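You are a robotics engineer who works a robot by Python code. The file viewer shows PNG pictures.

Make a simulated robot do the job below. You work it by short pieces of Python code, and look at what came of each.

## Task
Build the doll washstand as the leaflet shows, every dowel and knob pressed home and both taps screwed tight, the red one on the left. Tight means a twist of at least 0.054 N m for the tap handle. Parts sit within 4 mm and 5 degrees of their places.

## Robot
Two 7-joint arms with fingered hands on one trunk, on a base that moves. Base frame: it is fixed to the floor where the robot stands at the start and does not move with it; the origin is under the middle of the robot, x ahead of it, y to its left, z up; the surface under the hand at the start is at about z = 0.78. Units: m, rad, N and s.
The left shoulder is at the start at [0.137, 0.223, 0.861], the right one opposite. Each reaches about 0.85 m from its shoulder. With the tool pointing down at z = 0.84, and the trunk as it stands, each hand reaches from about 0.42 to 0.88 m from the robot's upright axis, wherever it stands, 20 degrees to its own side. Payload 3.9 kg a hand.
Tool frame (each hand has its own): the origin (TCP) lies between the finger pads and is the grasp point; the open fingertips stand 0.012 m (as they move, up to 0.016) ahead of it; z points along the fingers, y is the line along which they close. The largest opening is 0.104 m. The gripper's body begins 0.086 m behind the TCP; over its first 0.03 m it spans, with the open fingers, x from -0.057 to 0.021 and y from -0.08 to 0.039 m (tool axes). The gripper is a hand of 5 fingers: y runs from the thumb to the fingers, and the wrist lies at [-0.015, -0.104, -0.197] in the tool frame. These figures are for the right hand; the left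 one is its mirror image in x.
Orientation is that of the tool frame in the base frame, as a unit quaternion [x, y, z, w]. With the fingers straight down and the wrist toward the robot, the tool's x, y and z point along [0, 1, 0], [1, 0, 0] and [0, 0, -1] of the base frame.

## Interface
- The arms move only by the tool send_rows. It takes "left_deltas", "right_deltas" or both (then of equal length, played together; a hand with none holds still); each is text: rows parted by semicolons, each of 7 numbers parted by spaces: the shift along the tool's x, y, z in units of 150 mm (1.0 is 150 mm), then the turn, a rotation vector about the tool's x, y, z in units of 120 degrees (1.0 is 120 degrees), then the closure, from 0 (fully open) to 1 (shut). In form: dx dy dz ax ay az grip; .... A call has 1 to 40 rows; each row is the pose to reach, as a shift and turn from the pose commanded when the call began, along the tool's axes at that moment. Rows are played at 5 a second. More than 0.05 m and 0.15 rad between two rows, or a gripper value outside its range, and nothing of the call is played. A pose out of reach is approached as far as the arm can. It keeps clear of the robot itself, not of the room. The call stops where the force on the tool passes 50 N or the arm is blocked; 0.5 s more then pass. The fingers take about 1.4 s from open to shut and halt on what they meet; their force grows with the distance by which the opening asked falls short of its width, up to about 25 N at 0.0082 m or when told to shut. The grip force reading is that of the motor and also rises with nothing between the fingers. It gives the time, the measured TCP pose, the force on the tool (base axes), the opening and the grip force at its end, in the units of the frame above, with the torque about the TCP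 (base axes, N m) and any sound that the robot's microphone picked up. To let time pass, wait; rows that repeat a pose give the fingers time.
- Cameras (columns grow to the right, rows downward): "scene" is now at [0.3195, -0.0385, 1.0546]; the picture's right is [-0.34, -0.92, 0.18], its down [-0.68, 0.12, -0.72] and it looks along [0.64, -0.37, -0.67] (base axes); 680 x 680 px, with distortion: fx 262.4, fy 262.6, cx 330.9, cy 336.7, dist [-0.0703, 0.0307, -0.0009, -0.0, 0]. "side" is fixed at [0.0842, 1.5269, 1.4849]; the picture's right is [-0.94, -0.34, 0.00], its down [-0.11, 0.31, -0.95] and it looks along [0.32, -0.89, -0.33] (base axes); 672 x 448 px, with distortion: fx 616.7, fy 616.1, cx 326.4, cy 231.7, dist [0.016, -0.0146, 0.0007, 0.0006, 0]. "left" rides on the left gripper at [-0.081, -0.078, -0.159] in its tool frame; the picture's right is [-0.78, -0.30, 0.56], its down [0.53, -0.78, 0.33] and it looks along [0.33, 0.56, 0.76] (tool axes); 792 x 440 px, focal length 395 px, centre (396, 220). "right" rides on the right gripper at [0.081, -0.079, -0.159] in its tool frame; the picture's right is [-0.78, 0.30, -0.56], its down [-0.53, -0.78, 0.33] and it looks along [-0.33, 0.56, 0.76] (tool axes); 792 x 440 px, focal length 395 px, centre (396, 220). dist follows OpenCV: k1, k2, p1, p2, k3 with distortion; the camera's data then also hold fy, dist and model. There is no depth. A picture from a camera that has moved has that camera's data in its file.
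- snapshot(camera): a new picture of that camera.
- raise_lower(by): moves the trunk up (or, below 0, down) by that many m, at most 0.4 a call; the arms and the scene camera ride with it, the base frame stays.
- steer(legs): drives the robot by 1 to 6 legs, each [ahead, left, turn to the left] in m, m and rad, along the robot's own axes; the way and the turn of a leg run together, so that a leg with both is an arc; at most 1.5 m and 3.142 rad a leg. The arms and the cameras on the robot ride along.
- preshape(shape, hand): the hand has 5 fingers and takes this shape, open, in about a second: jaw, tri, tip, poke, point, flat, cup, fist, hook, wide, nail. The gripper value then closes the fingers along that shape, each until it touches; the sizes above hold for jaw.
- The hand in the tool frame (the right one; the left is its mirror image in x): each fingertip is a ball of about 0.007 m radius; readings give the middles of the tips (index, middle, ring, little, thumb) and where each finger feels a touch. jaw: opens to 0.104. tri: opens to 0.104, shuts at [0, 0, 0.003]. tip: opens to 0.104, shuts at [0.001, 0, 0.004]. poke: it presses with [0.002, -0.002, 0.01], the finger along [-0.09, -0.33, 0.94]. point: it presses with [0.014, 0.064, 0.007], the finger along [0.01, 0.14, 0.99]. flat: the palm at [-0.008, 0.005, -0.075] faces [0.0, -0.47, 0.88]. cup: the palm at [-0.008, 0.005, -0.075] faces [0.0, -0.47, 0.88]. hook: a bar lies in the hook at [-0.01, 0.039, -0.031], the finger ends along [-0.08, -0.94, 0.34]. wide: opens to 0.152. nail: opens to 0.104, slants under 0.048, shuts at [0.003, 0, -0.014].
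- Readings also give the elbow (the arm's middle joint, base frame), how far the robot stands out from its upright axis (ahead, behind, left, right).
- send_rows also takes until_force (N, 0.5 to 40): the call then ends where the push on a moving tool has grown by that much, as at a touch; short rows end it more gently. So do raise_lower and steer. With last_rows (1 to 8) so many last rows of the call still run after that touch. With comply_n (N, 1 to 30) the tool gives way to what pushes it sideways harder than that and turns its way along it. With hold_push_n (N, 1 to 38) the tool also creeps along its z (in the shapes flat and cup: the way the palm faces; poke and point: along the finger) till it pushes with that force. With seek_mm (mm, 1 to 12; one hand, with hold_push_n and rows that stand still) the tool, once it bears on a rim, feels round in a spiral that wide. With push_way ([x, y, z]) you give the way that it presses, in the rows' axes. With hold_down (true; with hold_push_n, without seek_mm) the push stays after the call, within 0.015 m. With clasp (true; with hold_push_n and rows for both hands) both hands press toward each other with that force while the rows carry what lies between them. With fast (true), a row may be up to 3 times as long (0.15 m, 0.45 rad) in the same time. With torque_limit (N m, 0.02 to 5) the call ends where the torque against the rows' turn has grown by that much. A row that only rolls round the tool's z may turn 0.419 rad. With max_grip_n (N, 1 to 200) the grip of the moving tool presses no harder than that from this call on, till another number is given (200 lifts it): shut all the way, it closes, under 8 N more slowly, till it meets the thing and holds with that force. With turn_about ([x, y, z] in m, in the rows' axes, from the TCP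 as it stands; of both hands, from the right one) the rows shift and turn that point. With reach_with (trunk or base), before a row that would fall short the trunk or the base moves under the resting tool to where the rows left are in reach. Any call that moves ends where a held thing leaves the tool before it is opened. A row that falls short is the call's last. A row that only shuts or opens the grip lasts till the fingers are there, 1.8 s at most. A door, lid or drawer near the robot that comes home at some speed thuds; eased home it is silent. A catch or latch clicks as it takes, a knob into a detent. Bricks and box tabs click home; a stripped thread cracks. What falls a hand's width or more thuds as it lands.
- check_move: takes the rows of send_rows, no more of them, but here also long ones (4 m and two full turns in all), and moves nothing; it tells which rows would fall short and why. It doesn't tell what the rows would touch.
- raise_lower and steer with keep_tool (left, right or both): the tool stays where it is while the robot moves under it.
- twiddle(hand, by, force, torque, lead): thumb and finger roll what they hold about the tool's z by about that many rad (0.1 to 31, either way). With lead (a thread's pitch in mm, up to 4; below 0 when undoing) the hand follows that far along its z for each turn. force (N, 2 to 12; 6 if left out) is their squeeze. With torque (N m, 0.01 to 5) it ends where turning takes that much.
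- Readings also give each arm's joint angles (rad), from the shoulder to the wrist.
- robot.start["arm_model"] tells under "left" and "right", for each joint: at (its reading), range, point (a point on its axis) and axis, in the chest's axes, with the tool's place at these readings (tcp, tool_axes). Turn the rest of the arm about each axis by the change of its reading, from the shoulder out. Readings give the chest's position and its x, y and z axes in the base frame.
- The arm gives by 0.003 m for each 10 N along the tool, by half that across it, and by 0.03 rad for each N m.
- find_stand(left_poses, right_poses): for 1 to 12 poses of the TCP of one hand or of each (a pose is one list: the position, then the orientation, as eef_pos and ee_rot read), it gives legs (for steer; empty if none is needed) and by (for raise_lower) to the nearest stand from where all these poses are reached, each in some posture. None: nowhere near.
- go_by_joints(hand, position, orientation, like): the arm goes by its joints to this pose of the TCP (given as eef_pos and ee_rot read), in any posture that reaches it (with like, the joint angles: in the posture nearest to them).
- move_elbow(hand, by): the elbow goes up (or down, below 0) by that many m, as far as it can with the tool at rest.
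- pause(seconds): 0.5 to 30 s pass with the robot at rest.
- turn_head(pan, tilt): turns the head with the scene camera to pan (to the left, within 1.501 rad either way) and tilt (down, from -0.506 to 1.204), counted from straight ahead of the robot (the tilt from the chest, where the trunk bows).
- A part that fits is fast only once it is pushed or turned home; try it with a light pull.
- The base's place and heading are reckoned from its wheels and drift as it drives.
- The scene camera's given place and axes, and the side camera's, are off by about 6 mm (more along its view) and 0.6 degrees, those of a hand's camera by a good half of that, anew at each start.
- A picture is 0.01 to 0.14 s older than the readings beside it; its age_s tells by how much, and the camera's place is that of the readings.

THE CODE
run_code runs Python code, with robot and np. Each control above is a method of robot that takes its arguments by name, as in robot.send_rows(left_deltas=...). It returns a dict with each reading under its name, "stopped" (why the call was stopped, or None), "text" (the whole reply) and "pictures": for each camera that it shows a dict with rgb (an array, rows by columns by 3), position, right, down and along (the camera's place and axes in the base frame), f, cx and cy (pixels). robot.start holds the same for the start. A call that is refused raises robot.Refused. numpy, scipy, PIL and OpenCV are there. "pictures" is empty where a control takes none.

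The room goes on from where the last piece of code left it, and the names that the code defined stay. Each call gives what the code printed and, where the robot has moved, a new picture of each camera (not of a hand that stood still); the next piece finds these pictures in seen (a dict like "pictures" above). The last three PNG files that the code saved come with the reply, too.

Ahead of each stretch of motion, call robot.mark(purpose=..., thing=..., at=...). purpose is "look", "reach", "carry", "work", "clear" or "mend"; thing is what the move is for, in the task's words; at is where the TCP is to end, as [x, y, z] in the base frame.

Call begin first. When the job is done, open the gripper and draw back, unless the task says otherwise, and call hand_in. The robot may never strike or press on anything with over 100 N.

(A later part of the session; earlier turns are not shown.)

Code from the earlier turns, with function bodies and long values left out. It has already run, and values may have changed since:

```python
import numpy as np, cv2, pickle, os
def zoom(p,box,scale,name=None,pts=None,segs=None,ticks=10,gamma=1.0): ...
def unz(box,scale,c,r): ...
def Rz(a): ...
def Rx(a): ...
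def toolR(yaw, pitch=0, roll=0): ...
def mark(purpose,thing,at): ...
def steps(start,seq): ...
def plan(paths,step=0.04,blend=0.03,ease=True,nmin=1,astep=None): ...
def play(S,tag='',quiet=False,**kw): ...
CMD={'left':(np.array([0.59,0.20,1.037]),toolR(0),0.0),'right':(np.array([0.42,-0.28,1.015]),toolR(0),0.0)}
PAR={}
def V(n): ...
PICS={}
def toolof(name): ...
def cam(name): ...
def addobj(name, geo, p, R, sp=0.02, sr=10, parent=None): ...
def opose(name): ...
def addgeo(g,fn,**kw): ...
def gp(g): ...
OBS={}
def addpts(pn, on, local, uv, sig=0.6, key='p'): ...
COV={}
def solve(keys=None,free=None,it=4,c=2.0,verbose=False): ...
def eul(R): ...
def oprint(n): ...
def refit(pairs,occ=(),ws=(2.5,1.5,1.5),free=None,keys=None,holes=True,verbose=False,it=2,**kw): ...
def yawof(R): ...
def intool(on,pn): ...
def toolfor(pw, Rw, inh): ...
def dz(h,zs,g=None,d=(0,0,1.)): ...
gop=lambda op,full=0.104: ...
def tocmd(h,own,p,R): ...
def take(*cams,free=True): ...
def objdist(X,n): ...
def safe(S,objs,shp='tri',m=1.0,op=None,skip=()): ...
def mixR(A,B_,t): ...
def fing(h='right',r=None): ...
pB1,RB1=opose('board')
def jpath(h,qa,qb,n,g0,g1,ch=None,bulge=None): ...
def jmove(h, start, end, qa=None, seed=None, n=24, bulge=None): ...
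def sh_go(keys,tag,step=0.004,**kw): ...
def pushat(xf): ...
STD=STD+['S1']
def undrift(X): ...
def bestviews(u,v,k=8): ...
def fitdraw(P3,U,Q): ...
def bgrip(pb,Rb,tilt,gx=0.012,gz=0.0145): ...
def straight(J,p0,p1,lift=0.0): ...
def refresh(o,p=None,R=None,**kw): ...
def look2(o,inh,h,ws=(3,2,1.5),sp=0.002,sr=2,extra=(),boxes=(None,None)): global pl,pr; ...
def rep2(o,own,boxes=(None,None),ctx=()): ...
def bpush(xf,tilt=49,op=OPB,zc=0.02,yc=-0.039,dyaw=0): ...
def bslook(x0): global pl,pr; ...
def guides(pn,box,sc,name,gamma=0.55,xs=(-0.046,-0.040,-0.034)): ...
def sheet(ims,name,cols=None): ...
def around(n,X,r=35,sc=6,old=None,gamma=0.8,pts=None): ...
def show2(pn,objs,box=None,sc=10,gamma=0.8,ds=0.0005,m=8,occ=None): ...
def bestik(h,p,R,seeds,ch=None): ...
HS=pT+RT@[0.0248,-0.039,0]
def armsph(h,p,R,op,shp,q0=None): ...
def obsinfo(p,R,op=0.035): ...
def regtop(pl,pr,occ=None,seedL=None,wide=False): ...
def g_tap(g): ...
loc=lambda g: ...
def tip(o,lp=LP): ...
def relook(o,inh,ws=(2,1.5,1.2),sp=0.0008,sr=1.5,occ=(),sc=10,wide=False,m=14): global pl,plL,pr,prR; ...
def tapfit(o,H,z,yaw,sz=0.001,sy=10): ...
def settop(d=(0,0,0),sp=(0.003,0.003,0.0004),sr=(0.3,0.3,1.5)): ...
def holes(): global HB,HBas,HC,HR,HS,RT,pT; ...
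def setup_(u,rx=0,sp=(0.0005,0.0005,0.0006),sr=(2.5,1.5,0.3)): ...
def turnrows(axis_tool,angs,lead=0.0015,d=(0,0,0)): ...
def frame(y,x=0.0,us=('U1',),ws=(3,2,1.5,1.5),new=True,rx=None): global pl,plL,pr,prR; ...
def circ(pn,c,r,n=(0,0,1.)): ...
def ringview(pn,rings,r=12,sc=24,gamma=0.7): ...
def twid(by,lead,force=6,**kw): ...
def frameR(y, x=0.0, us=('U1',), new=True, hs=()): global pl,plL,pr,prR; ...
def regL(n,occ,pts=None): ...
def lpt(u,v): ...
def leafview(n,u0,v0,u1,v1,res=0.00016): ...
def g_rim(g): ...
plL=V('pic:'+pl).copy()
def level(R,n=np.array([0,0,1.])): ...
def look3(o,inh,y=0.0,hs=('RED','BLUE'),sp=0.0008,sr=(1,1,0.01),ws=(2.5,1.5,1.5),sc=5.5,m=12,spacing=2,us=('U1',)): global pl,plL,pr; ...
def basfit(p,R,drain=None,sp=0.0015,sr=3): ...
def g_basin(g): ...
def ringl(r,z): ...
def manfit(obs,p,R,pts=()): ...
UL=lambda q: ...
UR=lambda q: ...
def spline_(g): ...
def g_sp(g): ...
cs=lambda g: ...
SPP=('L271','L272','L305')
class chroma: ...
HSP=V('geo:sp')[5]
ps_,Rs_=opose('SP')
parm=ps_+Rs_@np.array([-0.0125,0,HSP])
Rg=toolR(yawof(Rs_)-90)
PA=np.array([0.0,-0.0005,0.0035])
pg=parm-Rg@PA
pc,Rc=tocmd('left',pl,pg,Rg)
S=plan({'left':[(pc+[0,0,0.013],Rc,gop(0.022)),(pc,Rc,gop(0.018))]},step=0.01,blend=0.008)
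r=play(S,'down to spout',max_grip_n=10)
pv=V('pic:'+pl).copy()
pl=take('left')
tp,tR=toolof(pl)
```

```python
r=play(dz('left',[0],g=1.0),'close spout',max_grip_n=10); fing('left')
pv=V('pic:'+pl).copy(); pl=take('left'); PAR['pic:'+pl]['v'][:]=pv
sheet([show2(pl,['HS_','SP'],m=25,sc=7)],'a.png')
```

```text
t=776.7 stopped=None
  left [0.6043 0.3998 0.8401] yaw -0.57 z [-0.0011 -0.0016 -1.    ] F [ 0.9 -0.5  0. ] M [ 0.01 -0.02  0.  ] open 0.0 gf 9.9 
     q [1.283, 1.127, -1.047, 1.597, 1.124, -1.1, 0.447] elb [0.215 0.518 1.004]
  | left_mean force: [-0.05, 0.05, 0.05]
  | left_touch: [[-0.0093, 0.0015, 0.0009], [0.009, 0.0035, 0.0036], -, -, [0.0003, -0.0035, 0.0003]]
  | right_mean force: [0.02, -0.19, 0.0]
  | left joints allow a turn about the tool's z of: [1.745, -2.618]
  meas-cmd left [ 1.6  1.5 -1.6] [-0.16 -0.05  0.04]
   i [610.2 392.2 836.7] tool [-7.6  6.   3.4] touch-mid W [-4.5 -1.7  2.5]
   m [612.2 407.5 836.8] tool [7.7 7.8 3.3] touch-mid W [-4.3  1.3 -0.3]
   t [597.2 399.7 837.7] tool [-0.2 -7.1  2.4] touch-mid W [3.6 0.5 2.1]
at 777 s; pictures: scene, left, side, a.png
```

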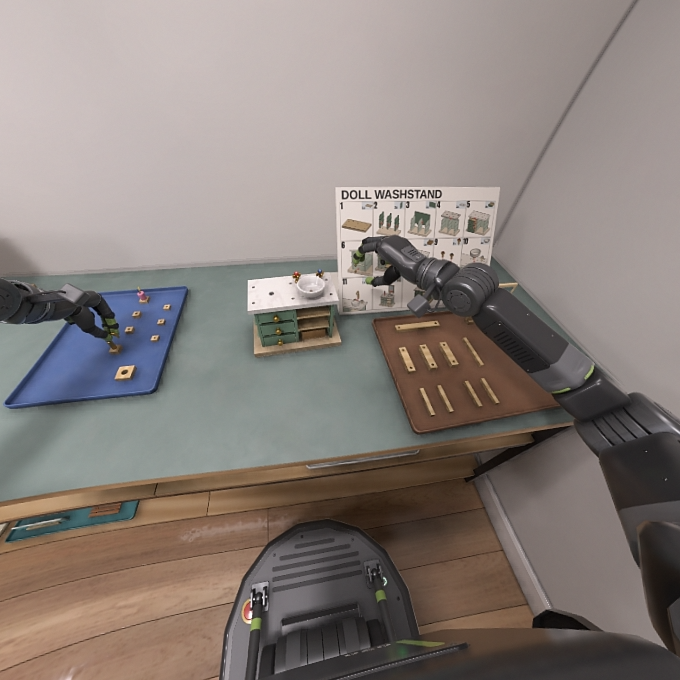

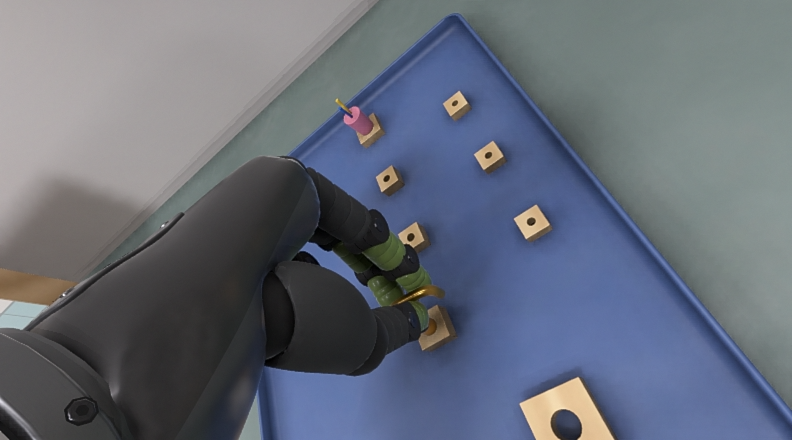

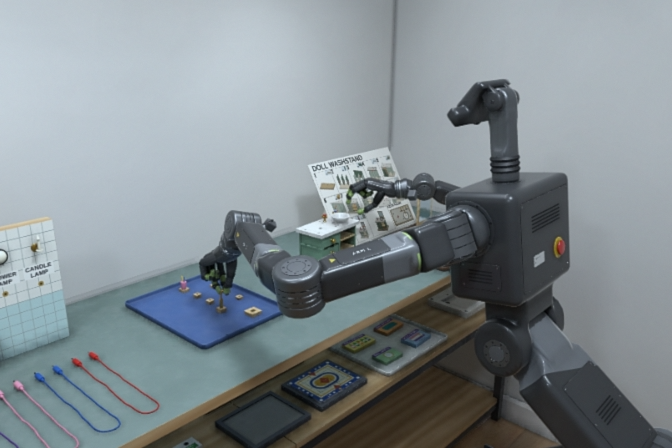

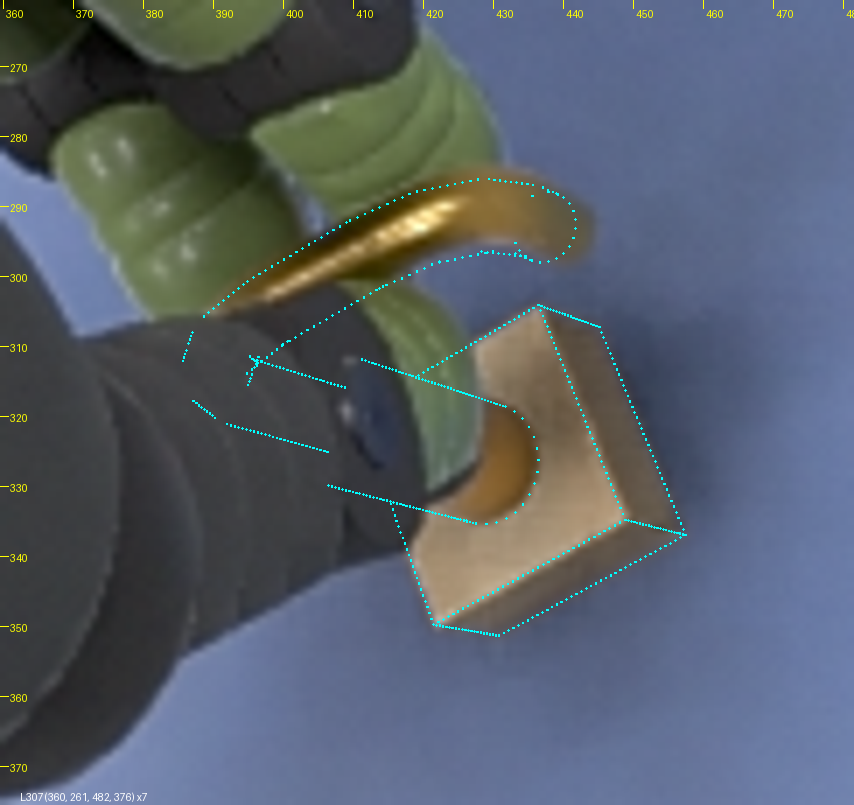

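```python
mark('mend','spout',pg+[0,0,0.0023])
r=play(dz('left',[0],g=gop(0.012)),'loosen',quiet=True); print(r['left_opening'])
p0,R0,g0=CMD['left']; r=play({'left':[(p0+[0,-0.0007,0.0023],R0,g0)]},'rise')
pv=V('pic:'+pl).copy(); pl=take('left'); PAR['pic:'+pl]['v'][:]=pv; PAR['pic:'+pl]['m'][:]=pv; PAR['pic:'+pl]['s'][2]=0.0007
refit([(pl,'HS_'),(pl,'HB'),(pl,'HR')],occ=['HS_','SP'],ws=(3,2,1.5),free=['pic:'+pl],spacing=2)
for k in [k for k in OBS if k[1]=='SP']: OBS.pop(k)
addobj('SP','sp',[0,0,0],Rz(89),sp=[0.0003,0.0003,0.0001],sr=[1.5,1.5,4],parent='HS_')
with chroma([pl]): refit([(pl,'SP')],occ=['HS_'],ws=(3,2,1.5),free=['obj:SP'],spacing=1.5,thr=15,verbose=True)
ps_,Rs_=opose('SP'); tp,tR=toolof(pl); print('arch middle in tool',tR.T@(ps_+Rs_@np.array([-0.0133,0,HSP])-tp)*1000,V('pic:'+pl),eul(tR.T@Rs_),tp)
sheet([show2(pl,['HS_','SP'],m=25,sc=7)],'a.png')
```

```text
0.0117
t=778.6 stopped=None
  left [0.6052 0.3975 0.8431] yaw -0.57 z [ 0.0005 -0.0028 -1.    ] F [-0.1 -0.5 -0.2] M [-0.03  0.02  0.02] open 0.0121 gf 0.0 
     q [1.286, 1.127, -1.045, 1.599, 1.126, -1.105, 0.449] elb [0.215 0.517 1.008]
  | left joints allow a turn about the tool's z of: [1.745, -2.618]
  meas-cmd left [ 2.6 -0.1 -0.9] [-0.22 -0.15  0.04]
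('L308', 'SP', 'e') 58 med 0.27 px, >1px: 0
arch middle in tool [-2.3023 -0.438   6.0898] [-0.0007  0.001   0.0009 -0.0009 -0.001   0.0034] [179.84   4.03   0.42] [0.6037 0.399  0.8441]
at 779 s; pictures: scene, left, side, a.png
```

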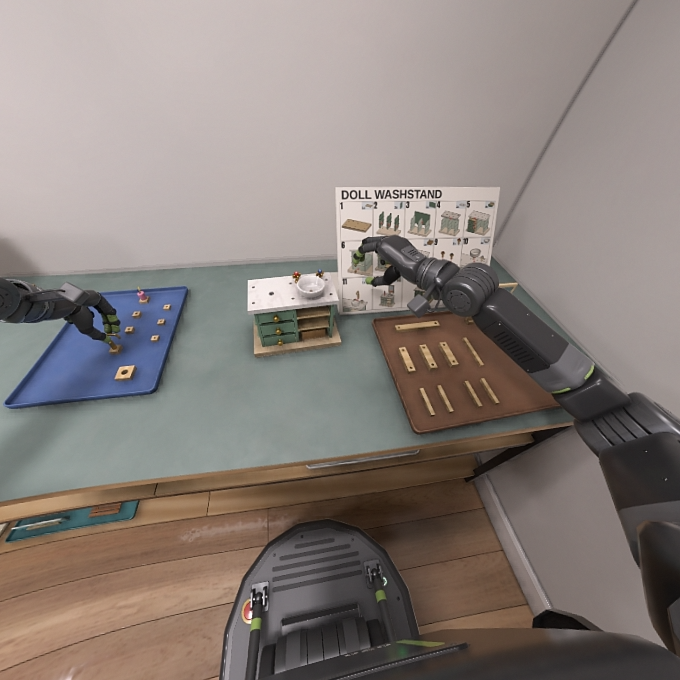

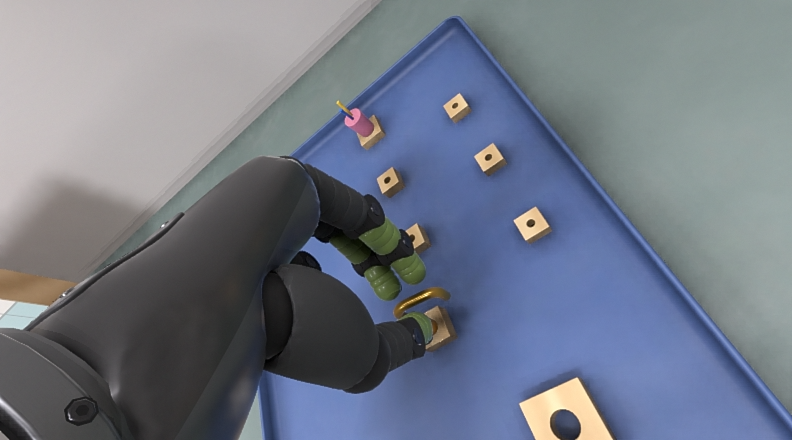

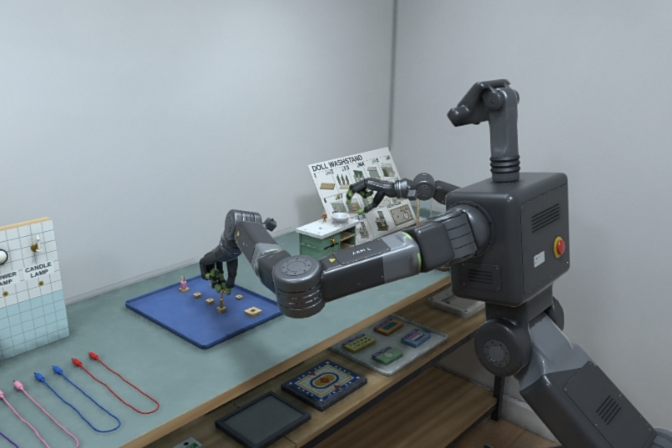

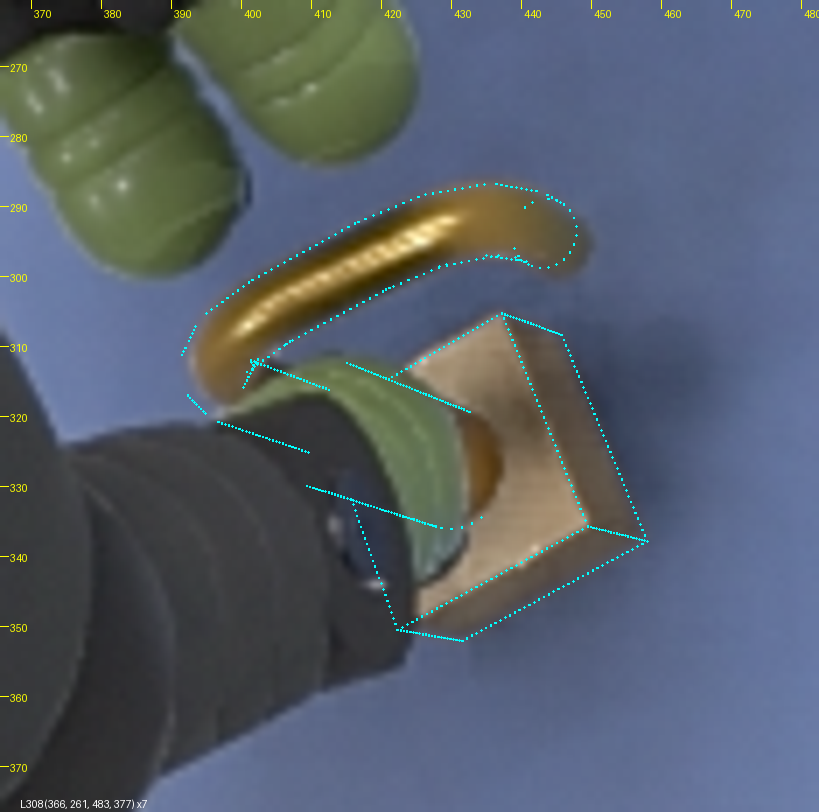

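```python
p0,R0,g0=CMD['left']; R1=Rx(4)@R0; piv=p0+R0@np.array([0,0,0.0035]); p1=piv+[-0.0002,-0.0026,-0.0004]-R1@np.array([0,0,0.0035])
r=play({'left':[(p0+(p1-p0)*0.7,mixR(R0,R1,0.7),g0),(p1,R1,g0)]},'match lean',quiet=True)
r=play(dz('left',[0],g=1.0),'close spout',max_grip_n=10); fing('left')
pv=V('pic:'+pl).copy(); pl=take('left'); PAR['pic:'+pl]['v'][:]=pv; PAR['pic:'+pl]['m'][:]=pv
refit([(pl,'HS_'),(pl,'HB'),(pl,'HR')],occ=['HS_','SP'],ws=(3,2,1.5),free=['pic:'+pl],spacing=2)
sheet([show2(pl,['HS_','SP'],m=25,sc=7)],'a.png')
```

```text
t=780.8 stopped=None
  left [0.604  0.3954 0.8429] yaw -0.92 z [ 0.0014  0.072  -0.9974] F [ 0.3  0.  -1. ] M [0.02 0.04 0.02] open 0.0012 gf 10.1 
     q [1.3, 1.11, -1.065, 1.632, 1.044, -1.15, 0.476] elb [0.217 0.513 1.008]
  | left_mean force: [-0.05, -0.1, 0.03]
  | left_touch: [[-0.0092, 0.0022, 0.0047], [0.0082, 0.0036, 0.0056], -, -, [0.0001, -0.0019, 0.0027]]
  | right_mean force: [-0.11, 0.1, -0.15]
  | left joints allow a turn about the tool's z of: [1.745, -2.618]
  meas-cmd left [ 1.5  0.6 -0.7] [ 0.07 -0.18 -0.32]
   i [611.8 387.3 838.4] tool [-8.3  7.9  3.9] touch-mid W [-5.7 -0.7 -0.9]
   m [612.2 403.5 839.5] tool [7.9 8.1 4. ] touch-mid W [-4.5  0.5 -1.6]
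   t [596.  395.5 839.9] tool [-0.3 -8.   3. ] touch-mid W [6.1 0.3 0.3]
at 781 s; pictures: scene, left, side, a.png
```

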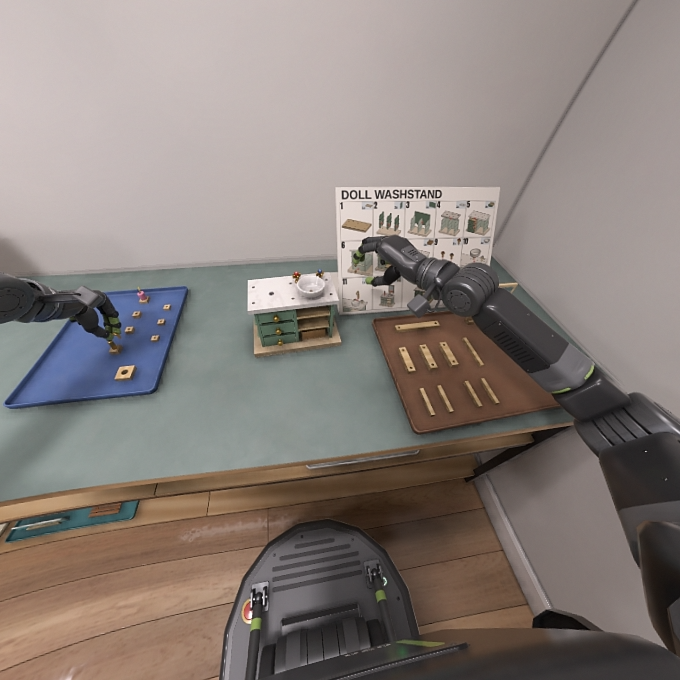

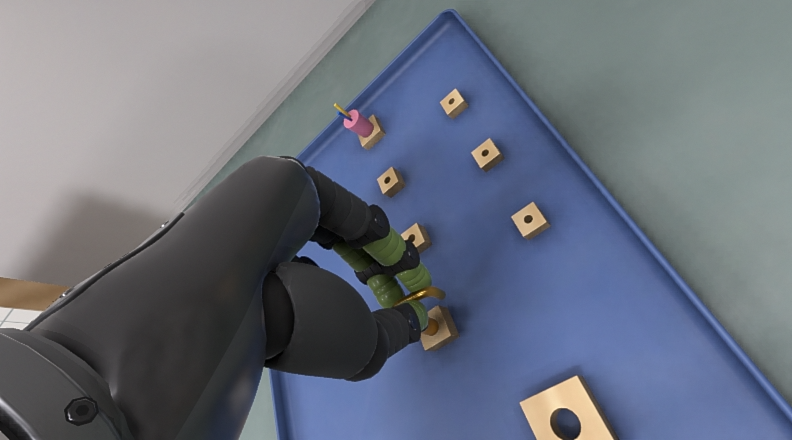

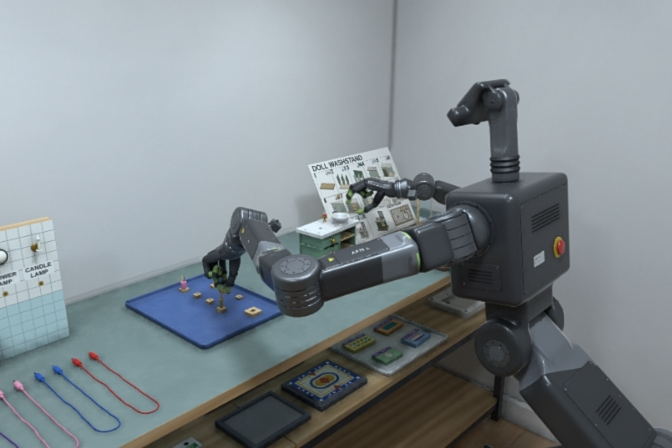

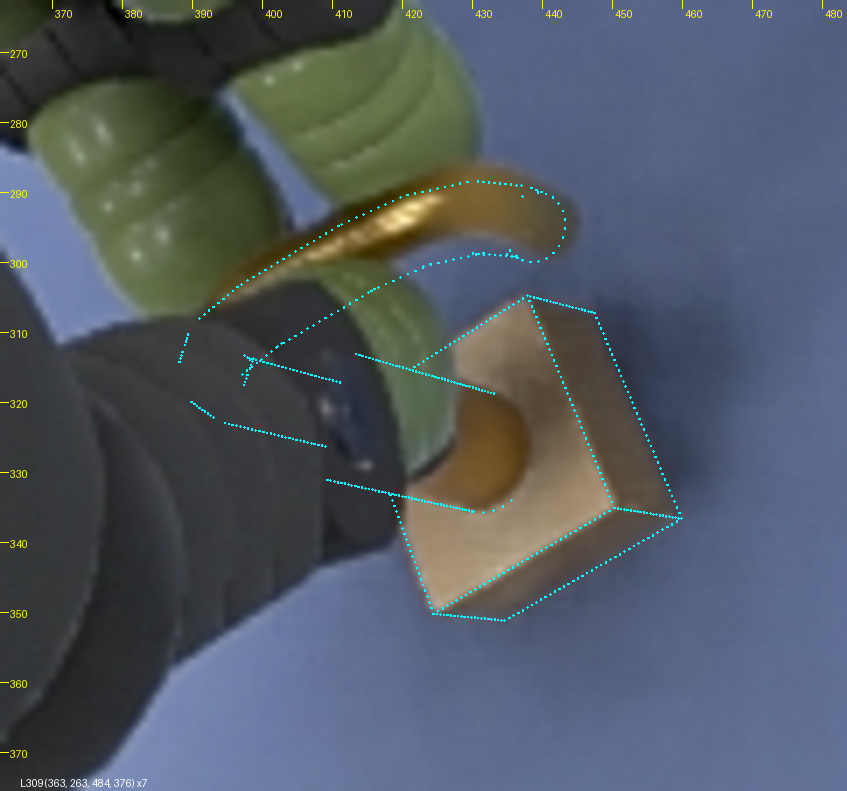

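```python
p0,R0,g0=CMD['left']; Ri=toolR(-87); inS=(np.array([0.0128,0.0005,0.0505]),np.diag([1.,-1,-1])); pa=HS-Ri@inS[0]+[0,0,0.007+0.020]+[-0.002,-0.0005,0]
up=-R0[:,2]*0.5+np.array([0,0,0.5])
W_=[(p0+[0.002,-0.012,0.06],R0,1.0),(np.array([0.615,0.22,0.995]),mixR(R0,Ri,0.5),1.0),(np.array([0.626,0.04,1.02]),mixR(R0,Ri,0.92),1.0),(pa+[0,0.004,0.022],Ri,1.0),(pa,Ri,1.0)]
S0=dz('left',[0.003,0.008,0.014],d=up); sv=CMD['left']; CMD['left']=S0['left'][-1]
S=plan({'left':W_},step=0.04,blend=0.025); CMD['left']=sv; S['left']=S0['left']+S['left']
ok=safe(S,STD+['RED','BLUE','BASIN','leaf'],'tri',m=5,op=0.003)
SPT=np.array([[0,0,-0.007],[0,0,0],[0,0,0.02],[-0.0265,0,0.0358]])@inS[1].T+inS[0]
cl=sorted((round(float(objdist(p+SPT@R.T,o).min()*1000),1),o,i) for i,(p,R,g) in enumerate(S['left']) for o in ('RED','BLUE','TOP','BASIN'))[:4]; print(cl)
if ok and cl[0][0]>8:
    mark('carry','spout',HS-Ri@inS[0]); r=play(S,'carry spout'); fing('left')
    pl,pr=take('left','right'); PAR['pic:'+pl]['v'][:]=plL; tp,tR=toolof(pl); addobj('S','sp',tp+tR@inS[0],tR@inS[1],sp=0.002,sr=3)
    frameR(0.0003,0,new=False,hs=['BASIN','RED','BLUE','S']); tp,tR=toolof(pl); refresh('S',tp+tR@inS[0],tR@inS[1],sp=0.002,sr=3)
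    sheet([show2(n,['S'],m=25,sc=6,occ=['S','BASIN','TOP']) for n in (pl,pr)],'a.png')
```

```text
left clear [(44.4, 'BASIN', 'i1', 58), (47.9, 'BASIN', 'i1', 57), (51.3, 'BASIN', 'i1', 56)]
left 20 rows; sim err 0.0001 margin 0.42 elbow zmin 1.01 q end [ 1.75  0.03 -1.02  0.74  1.65 -1.51 -0.79] elb [0.4  0.22 1.08]
every row is in reach
[(7.4, 'BASIN', 19), (11.4, 'BASIN', 18), (17.1, 'BLUE', 19), (18.3, 'RED', 19)]
at 781 s; pictures: scene, side
```

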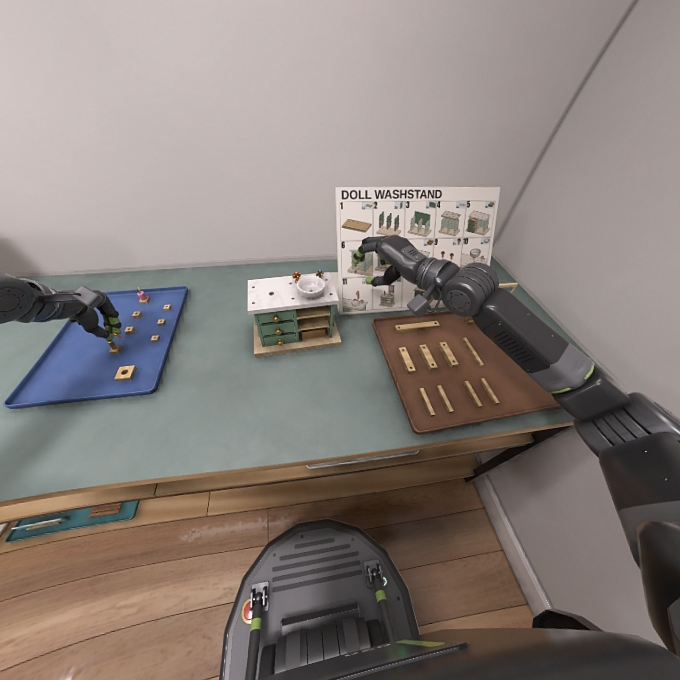

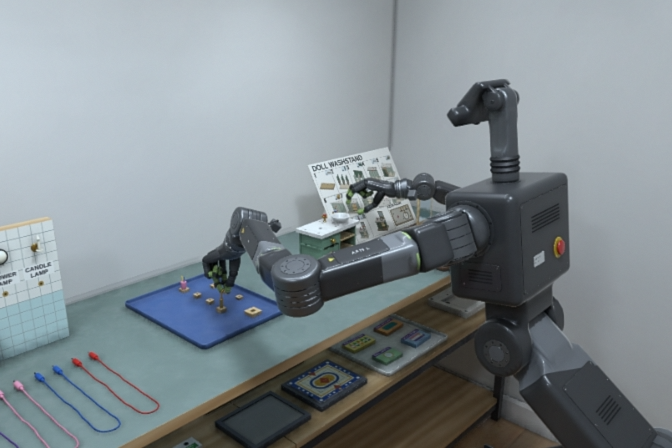

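```python
pa=HS-Ri@inS[0]+[0,0,0.007+0.028]+[-0.001,-0.0005,0]
W_=[(p0+[0.002,-0.012,0.06],R0,1.0),(np.array([0.615,0.22,0.995]),mixR(R0,Ri,0.5),1.0),(np.array([0.626,0.04,1.022]),mixR(R0,Ri,0.92),1.0),(pa+[0,0.004,0.016],Ri,1.0),(pa,Ri,1.0)]
S0=dz('left',[0.003,0.008,0.014],d=up); sv=CMD['left']; CMD['left']=S0['left'][-1]
S=plan({'left':W_},step=0.04,blend=0.025); CMD['left']=sv; S['left']=S0['left']+S['left']
ok=safe(S,STD+['RED','BLUE','BASIN','leaf'],'tri',m=5,op=0.003)
cl=sorted((round(float(objdist(p+SPT@R.T,o).min()*1000),1),o,i) for i,(p,R,g) in enumerate(S['left']) for o in ('RED','BLUE','TOP','BASIN'))[:4]; print(cl)
if ok and cl[0][0]>8:
    mark('carry','spout',HS-Ri@inS[0]); r=play(S,'carry spout'); fing('left')
    pl,pr=take('left','right'); PAR['pic:'+pl]['v'][:]=plL; tp,tR=toolof(pl); addobj('S','sp',tp+tR@inS[0],tR@inS[1],sp=0.002,sr=3)
    frameR(0.0003,0,new=False,hs=['BASIN','RED','BLUE','S']); tp,tR=toolof(pl); refresh('S',tp+tR@inS[0],tR@inS[1],sp=0.002,sr=3)
    sheet([show2(n,['S'],m=25,sc=6,occ=['S','BASIN','TOP']) for n in (pl,pr)],'a.png')
```

```text
left clear [(52.4, 'BASIN', 'i1', 55), (55.7, 'BASIN', 'i1', 54), (58.9, 'BASIN', 'i1', 53)]
left 19 rows; sim err 0.0001 margin 0.42 elbow zmin 1.01 q end [ 1.77  0.02 -1.02  0.71  1.65 -1.52 -0.8 ] elb [0.4  0.22 1.09]
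every row is in reach
[(10.4, 'BASIN', 18), (18.2, 'BASIN', 17), (18.6, 'BLUE', 18), (19.7, 'RED', 18)]
t=785.1 stopped=None
  left [ 0.6256 -0.0413  1.    ] yaw -87.07 z [ 0.0031  0.0048 -1.    ] F [ 0.1 -0.3 -0.6] M [-0.    0.01  0.  ] open 0.0016 gf 9.9 
     q [1.765, 0.028, -1.014, 0.745, 1.646, -1.524, -0.785] elb [0.397 0.22  1.087]
  | left_touch: [[-0.0074, 0.0026, 0.0027], [0.0071, 0.0016, 0.0035], -, -, [-0.0012, -0.0024, 0.003]]
  | left joints allow a turn about the tool's z of: [0.175, -2.618]
  meas-cmd left [ 1.  -0.9  0.6] [ 0.27 -0.18 -0.07]
   i [617.7 -49.6 996. ] tool [-8.3  7.9  3.9] touch-mid W [0.6 5.3 1.2]
   m [633.9 -47.7 996.4] tool [8.  6.8 3.6] touch-mid W [-1.2  5.1  0.1]
   t [624.9 -33.3 997. ] tool [-0.3 -8.   3. ] touch-mid W [-0.6 -5.6 -0. ]
TOP [ -0.19   0.16 120.23] [-0.18  0.1  -0.03]
U1 [  0.28 -78.02   0.02] [-0.39  0.21 -0.04]
[array([ 3.16,  0.03,  0.83,  0.02, -0.15, -0.05]), array([ 1.26,  0.16, -0.31, -0.11, -0.21, -0.04])] [('L310', 'e', 50, 0.14), ('L310', 'h', 6, 0.53), ('R311', 'e', 225, 0.4), ('R311', 'h', 8, 0.47)]
at 785 s; pictures: scene, left, side, a.png
```

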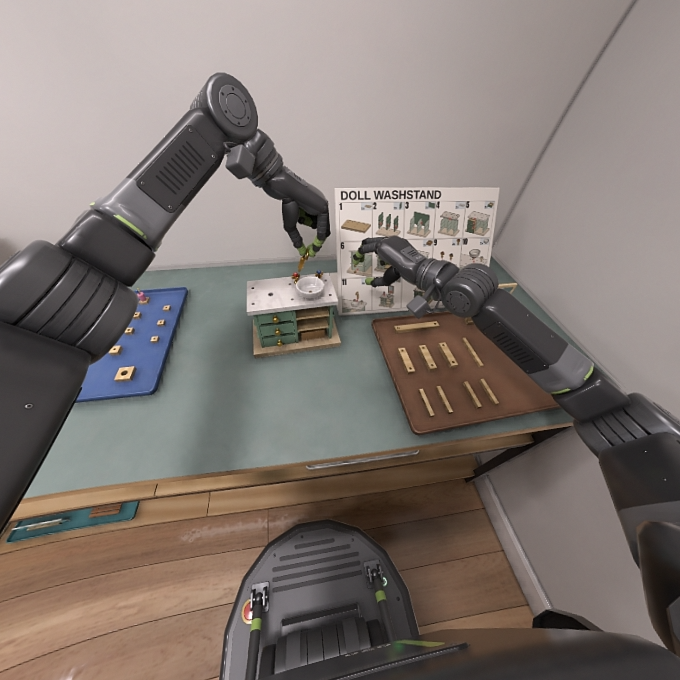

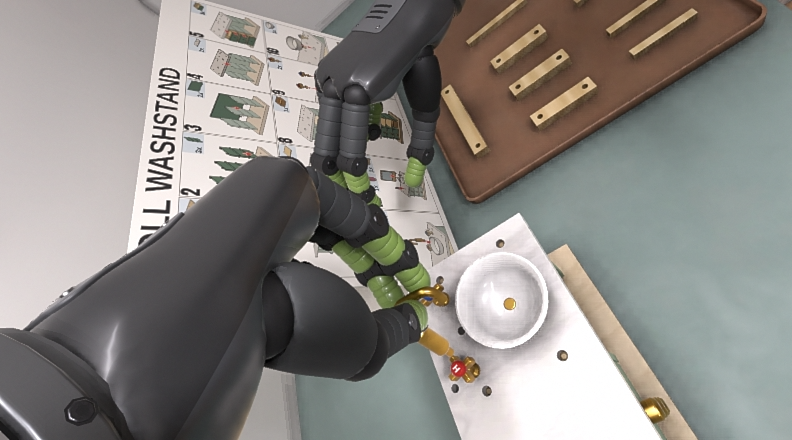

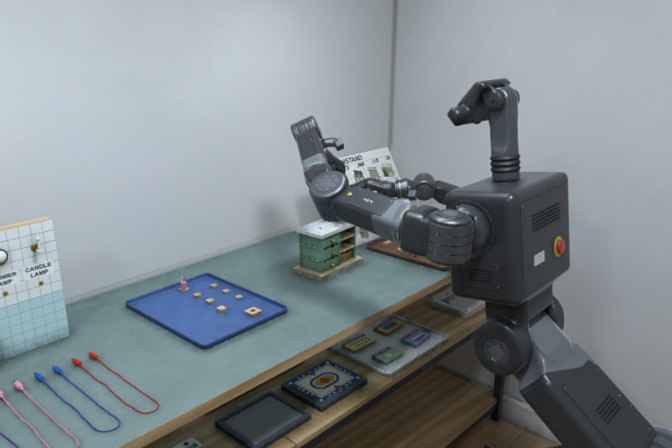

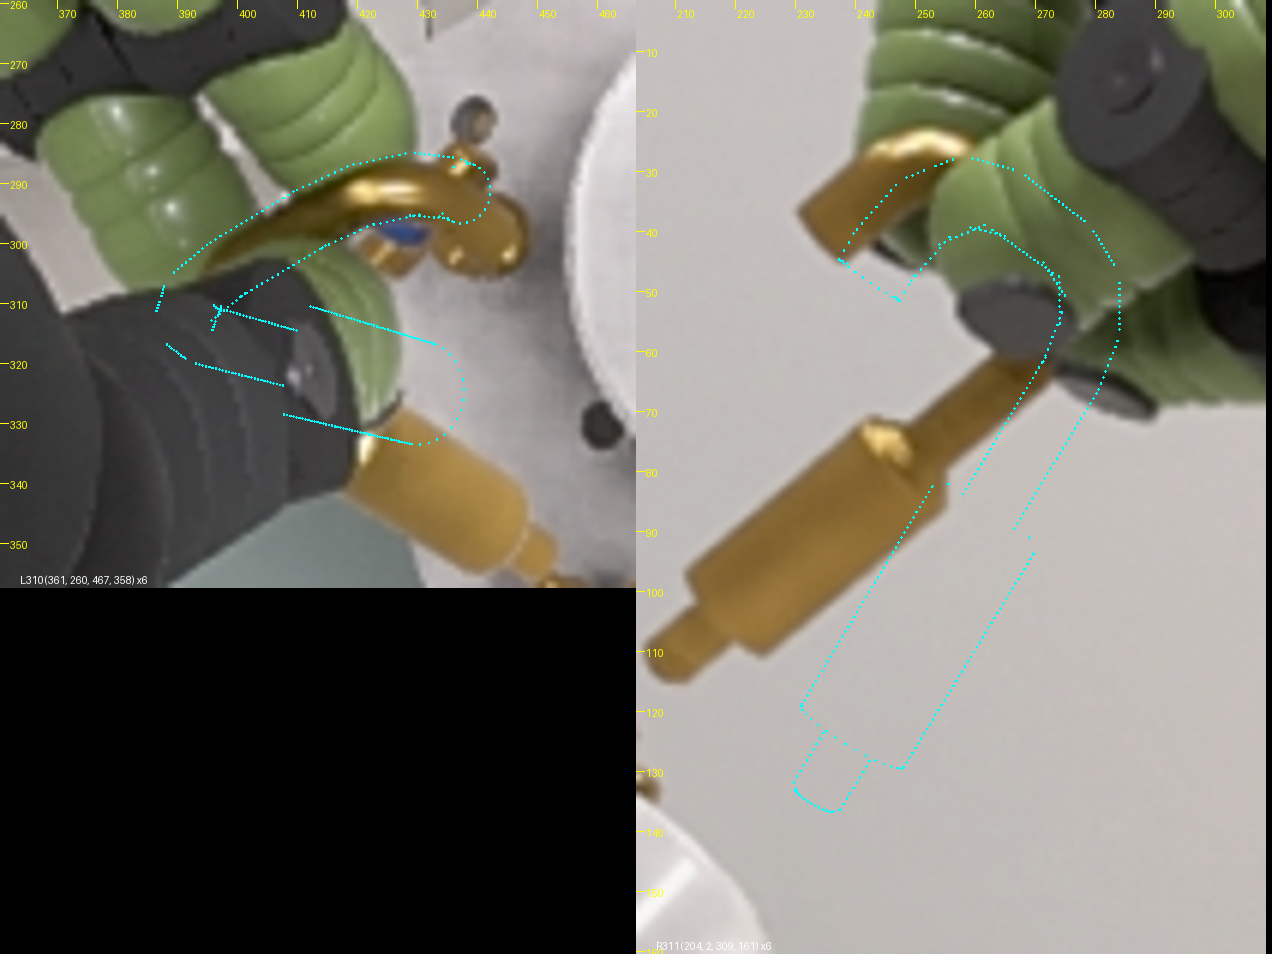

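```python
def spfit(ws=(2.5,1.5,1.2),geo=False,hs=('BASIN','RED','BLUE')):
    with chroma([pl,pr],mode='brass'):
        refit([(n,'S') for n in (pl,pr)],occ=['TOP']+list(hs),ws=ws,free=['obj:S']+(['geo:sp'] if geo else []),spacing=1.5,thr=12,verbose=True)
    oprint('S'); i_=intool('S',pl); print('in tool',i_[0]*1000,eul(np.diag([1.,-1,-1])@i_[1]),'hole-tip',(HS-tip('S',V('geo:sp')[1]))*1000)
    sheet([show2(n,['S'],m=18,sc=6.5,occ=['S','BASIN','TOP']) for n in (pl,pr)],'a.png'); return i_
tp,tR=toolof(pl); Rr=inS[1]@Rx(21); arm=np.array([0.0128,0.0005,0.0036]); refresh('S',tp+tR@(arm-Rr@[0,0,HSP]),tR@Rr,sp=0.004,sr=6)
addpts(pl,'S',lambda g:[(0,0,-g['lp']+0.0003),(0,0,0)],[unz((361,260),6,*q) for q in ((541,560),(497,532))],0.6)
addpts(pr,'S',lambda g:[(0,0,-g['lp']),(0,0,0),(-g['L'],0,g['zn']),(0,0,g['hb'])],[unz((204,2),6,q[0]-636,q[1]) for q in ((660,668),(722,615),(818,238),(912,455))],0.6)
solve([(pl,'S','p'),(pr,'S','p')],['obj:S'],verbose=True); oprint('S')
PAR['geo:sp']['s'][:]=np.array([0.1,0.8,0.1,0.5,0.05,0.2,0.2,0.4,0.3])/1000
inS=spfit(geo=True); print(gp('sp'))
p2=take('right'); print(np.abs(PICS[p2]['f32'][90:125,200:235]-PICS[pr]['f32'][90:125,200:235]).max())
sheet([zoom(cam(n),(195,60,275,130),7) for n in (pr,p2)],'b.png')
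```

```text
('L310', 'S', 'p') 4 med 0.06 px, >1px: 0
('R311', 'S', 'p') 8 med 0.21 px, >1px: 0
S [637.4 -24.2 951.3] rpy [19.84  1.93  2.34] sd [0.23 0.19 0.22] [0.93 0.65 1.17]
('L310', 'S', 'p') 4 med 0.58 px, >1px: 1
('R311', 'S', 'p') 8 med 0.30 px, >1px: 0
('L310', 'S', 'e') 69 med 0.18 px, >1px: 1
('R311', 'S', 'e') 140 med 0.09 px, >1px: 3
S [637.5 -24.7 952.2] rpy [20.1   2.45  1.23] sd [0.06 0.06 0.09] [0.23 0.19 0.39]
in tool [  9.7965 -14.9232  48.1001] [19.91  2.68 -1.73] hole-tip [  1.1508 -17.8925 -30.5333]
{'rp': 2.36, 'lp': 8.38, 'rb': 4.86, 'hb': 23.37, 'r': 2.5, 'H': 46.8, 'L': 26.43, 'zn': 34.9, 'b': 9.1}
6.9847717
at 785 s; pictures: a.png, b.png
```

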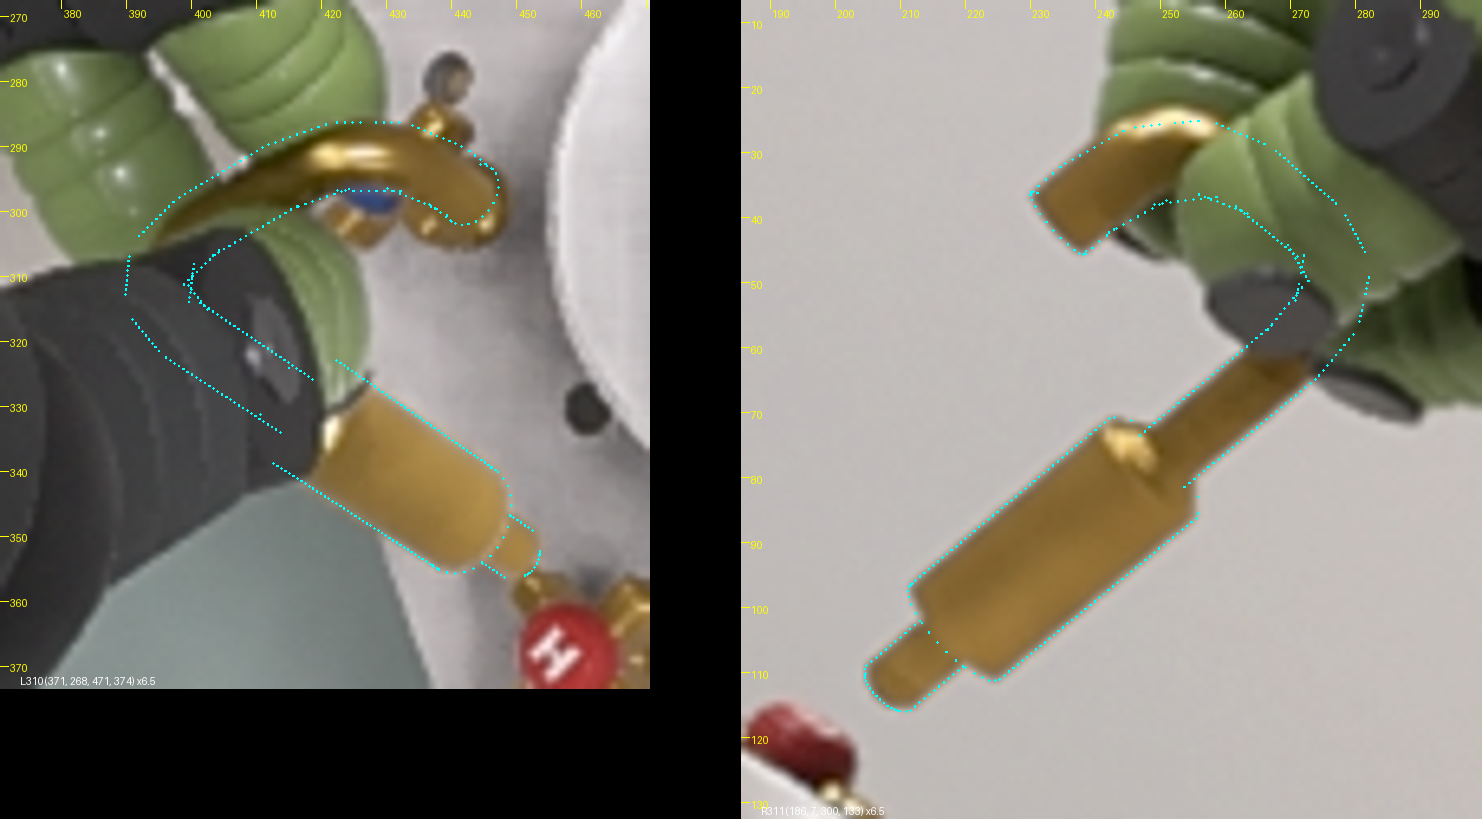

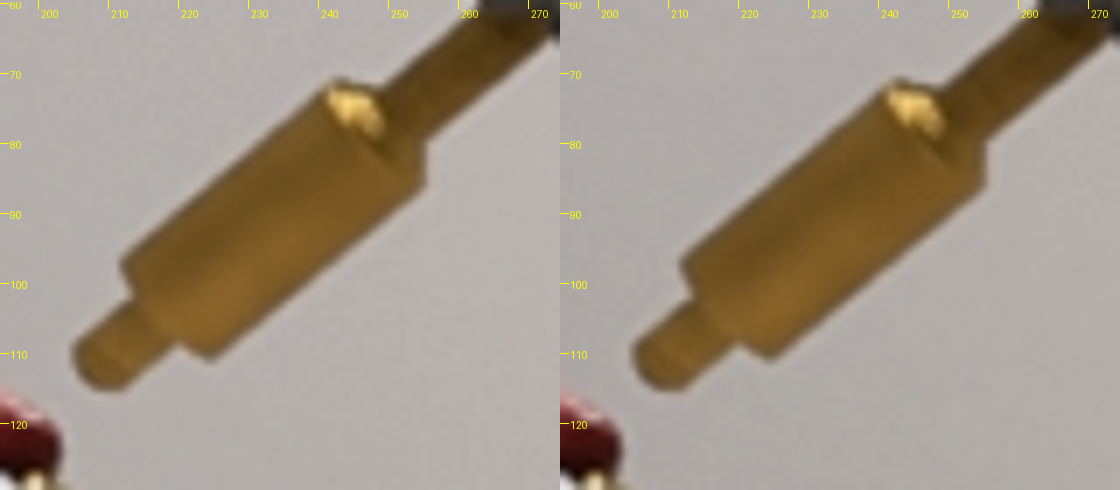

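```python
PAR['geo:sp']['m']=V('geo:sp').copy(); LS_=V('geo:sp')[1]
def partpath(o,inh,goals,n):
    # rows that take the held part through poses (tip point, R); commanded = seen + offset
    tp,tR=toolof(pl); cp,cR,g=CMD['left']; out=[]
    for pw,Rw in goals:
        gp_,gR=toolfor(pw,Rw,inh); out.append((gp_+(cp-tp),(gR@tR.T)@cR,g))
    return out
ps_,Rs_=opose('S'); t0=tip('S',LS_); RT_=opose('TOP')[1]; Rgoal=Rz(yawof(RB1))
G=[]
for t,z in ((0.12,0.031),(0.35,0.031),(0.6,0.030),(0.82,0.028),(0.96,0.023),(1,0.017),(1,0.0132),(1,0.012)):
    R=mixR(Rs_,Rgoal,t); tt=t0+(HS+[0.0005,0,0]-t0)*t; tt[2]=HS[2]+z; G.append((tt+R[:,2]*LS_,R))
seq=partpath('S',inS,G,0); print(steps(CMD['left'],seq))
if safe({'left':seq},['RED','BLUE','BASIN','leaf'],'tri',m=5,op=0.003):
    r=play({'left':seq},'spout upright'); fing('left')
    pl,pr=take('left','right'); PAR['pic:'+pl]['v'][:]=plL; tp,tR=toolof(pl); refresh('S',tp+tR@inS[0],tR@inS[1],sp=0.002,sr=3)
    frameR(0.0003,0,new=False,hs=['BASIN','RED','BLUE','S']); tp,tR=toolof(pl); refresh('S',tp+tR@inS[0],tR@inS[1],sp=0.002,sr=3)
    sheet([show2(n,['S'],m=25,sc=6,occ=['S','BASIN','TOP']) for n in (pl,pr)],'b.png')
    inS=spfit(ws=(4,2.5,1.5,1.2))
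```

```text
(np.float64(0.006038280622479908), 0.08973877869213312)
left clear [(33.6, 'BASIN', 'thumb', 22), (34.0, 'BASIN', 'thumb', 21), (34.4, 'BASIN', 'thumb', 20)]
left 8 rows; sim err 0.0001 margin 0.45 elbow zmin 1.01 q end [ 1.52  0.22 -0.87  1.07  1.72 -1.27 -0.78] elb [0.39 0.28 1.01]
every row is in reach
t=787.8 stopped=None
  left [ 0.6232 -0.0366  0.9839] yaw -85.21 z [ 0.0616 -0.3394 -0.9386] F [-0.1  0.4  1.2] M [-0.02  0.    0.  ] open 0.0016 gf 9.8 
     q [1.51, 0.22, -0.85, 1.089, 1.702, -1.281, -0.768] elb [0.386 0.285 1.01 ]
  | left_touch: [[-0.0082, 0.0019, 0.0032], [0.0068, 0.0013, 0.0043], -, -, [-0.0008, -0.0019, 0.0027]]
  | left joints allow a turn about the tool's z of: [0.698, -3.142]
  meas-cmd left [-0.1  1.9  0.6] [ 0.08 -0.08 -0.14]
   i [615.8 -46.1 982.7] tool [-8.3  7.9  3.9] touch-mid W [-0.4  5.9 -1.4]
   m [631.9 -43.5 983.1] tool [8.  6.8 3.6] touch-mid W [-1.6  4.8 -2.6]
   t [622.5 -30.2 978.3] tool [-0.3 -8.   3. ] touch-mid W [-0.  -5.7  2.4]
TOP [ -0.07   0.12 120.26] [-0.19  0.08 -0.08]
U1 [  0.28 -78.05   0.11] [-0.38  0.2  -0.02]
[array([ 2.78,  0.92,  0.51,  0.01, -0.15, -0.06]), array([ 1.3 ,  0.  , -0.27, -0.06, -0.19, -0.01])] [('L313', 'e', 205, 0.19), ('L313', 'h', 6, 0.66), ('R314', 'e', 225, 0.36), ('R314', 'h', 8, 0.49)]
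('L313', 'S', 'e') 76 med 0.32 px, >1px: 2
('R314', 'S', 'e') 118 med 0.10 px, >1px: 1
S [637.4 -37.6 933.4] rpy [0.34 0.7  2.54] sd [0.06 0.06 0.08] [0.19 0.13 0.25]
in tool [  9.719  -15.49    48.3408] [20.43  3.4  -1.79] hole-tip [  1.0619  -2.2451 -11.1347]
at 788 s; pictures: scene, left, side, b.png, a.png
```

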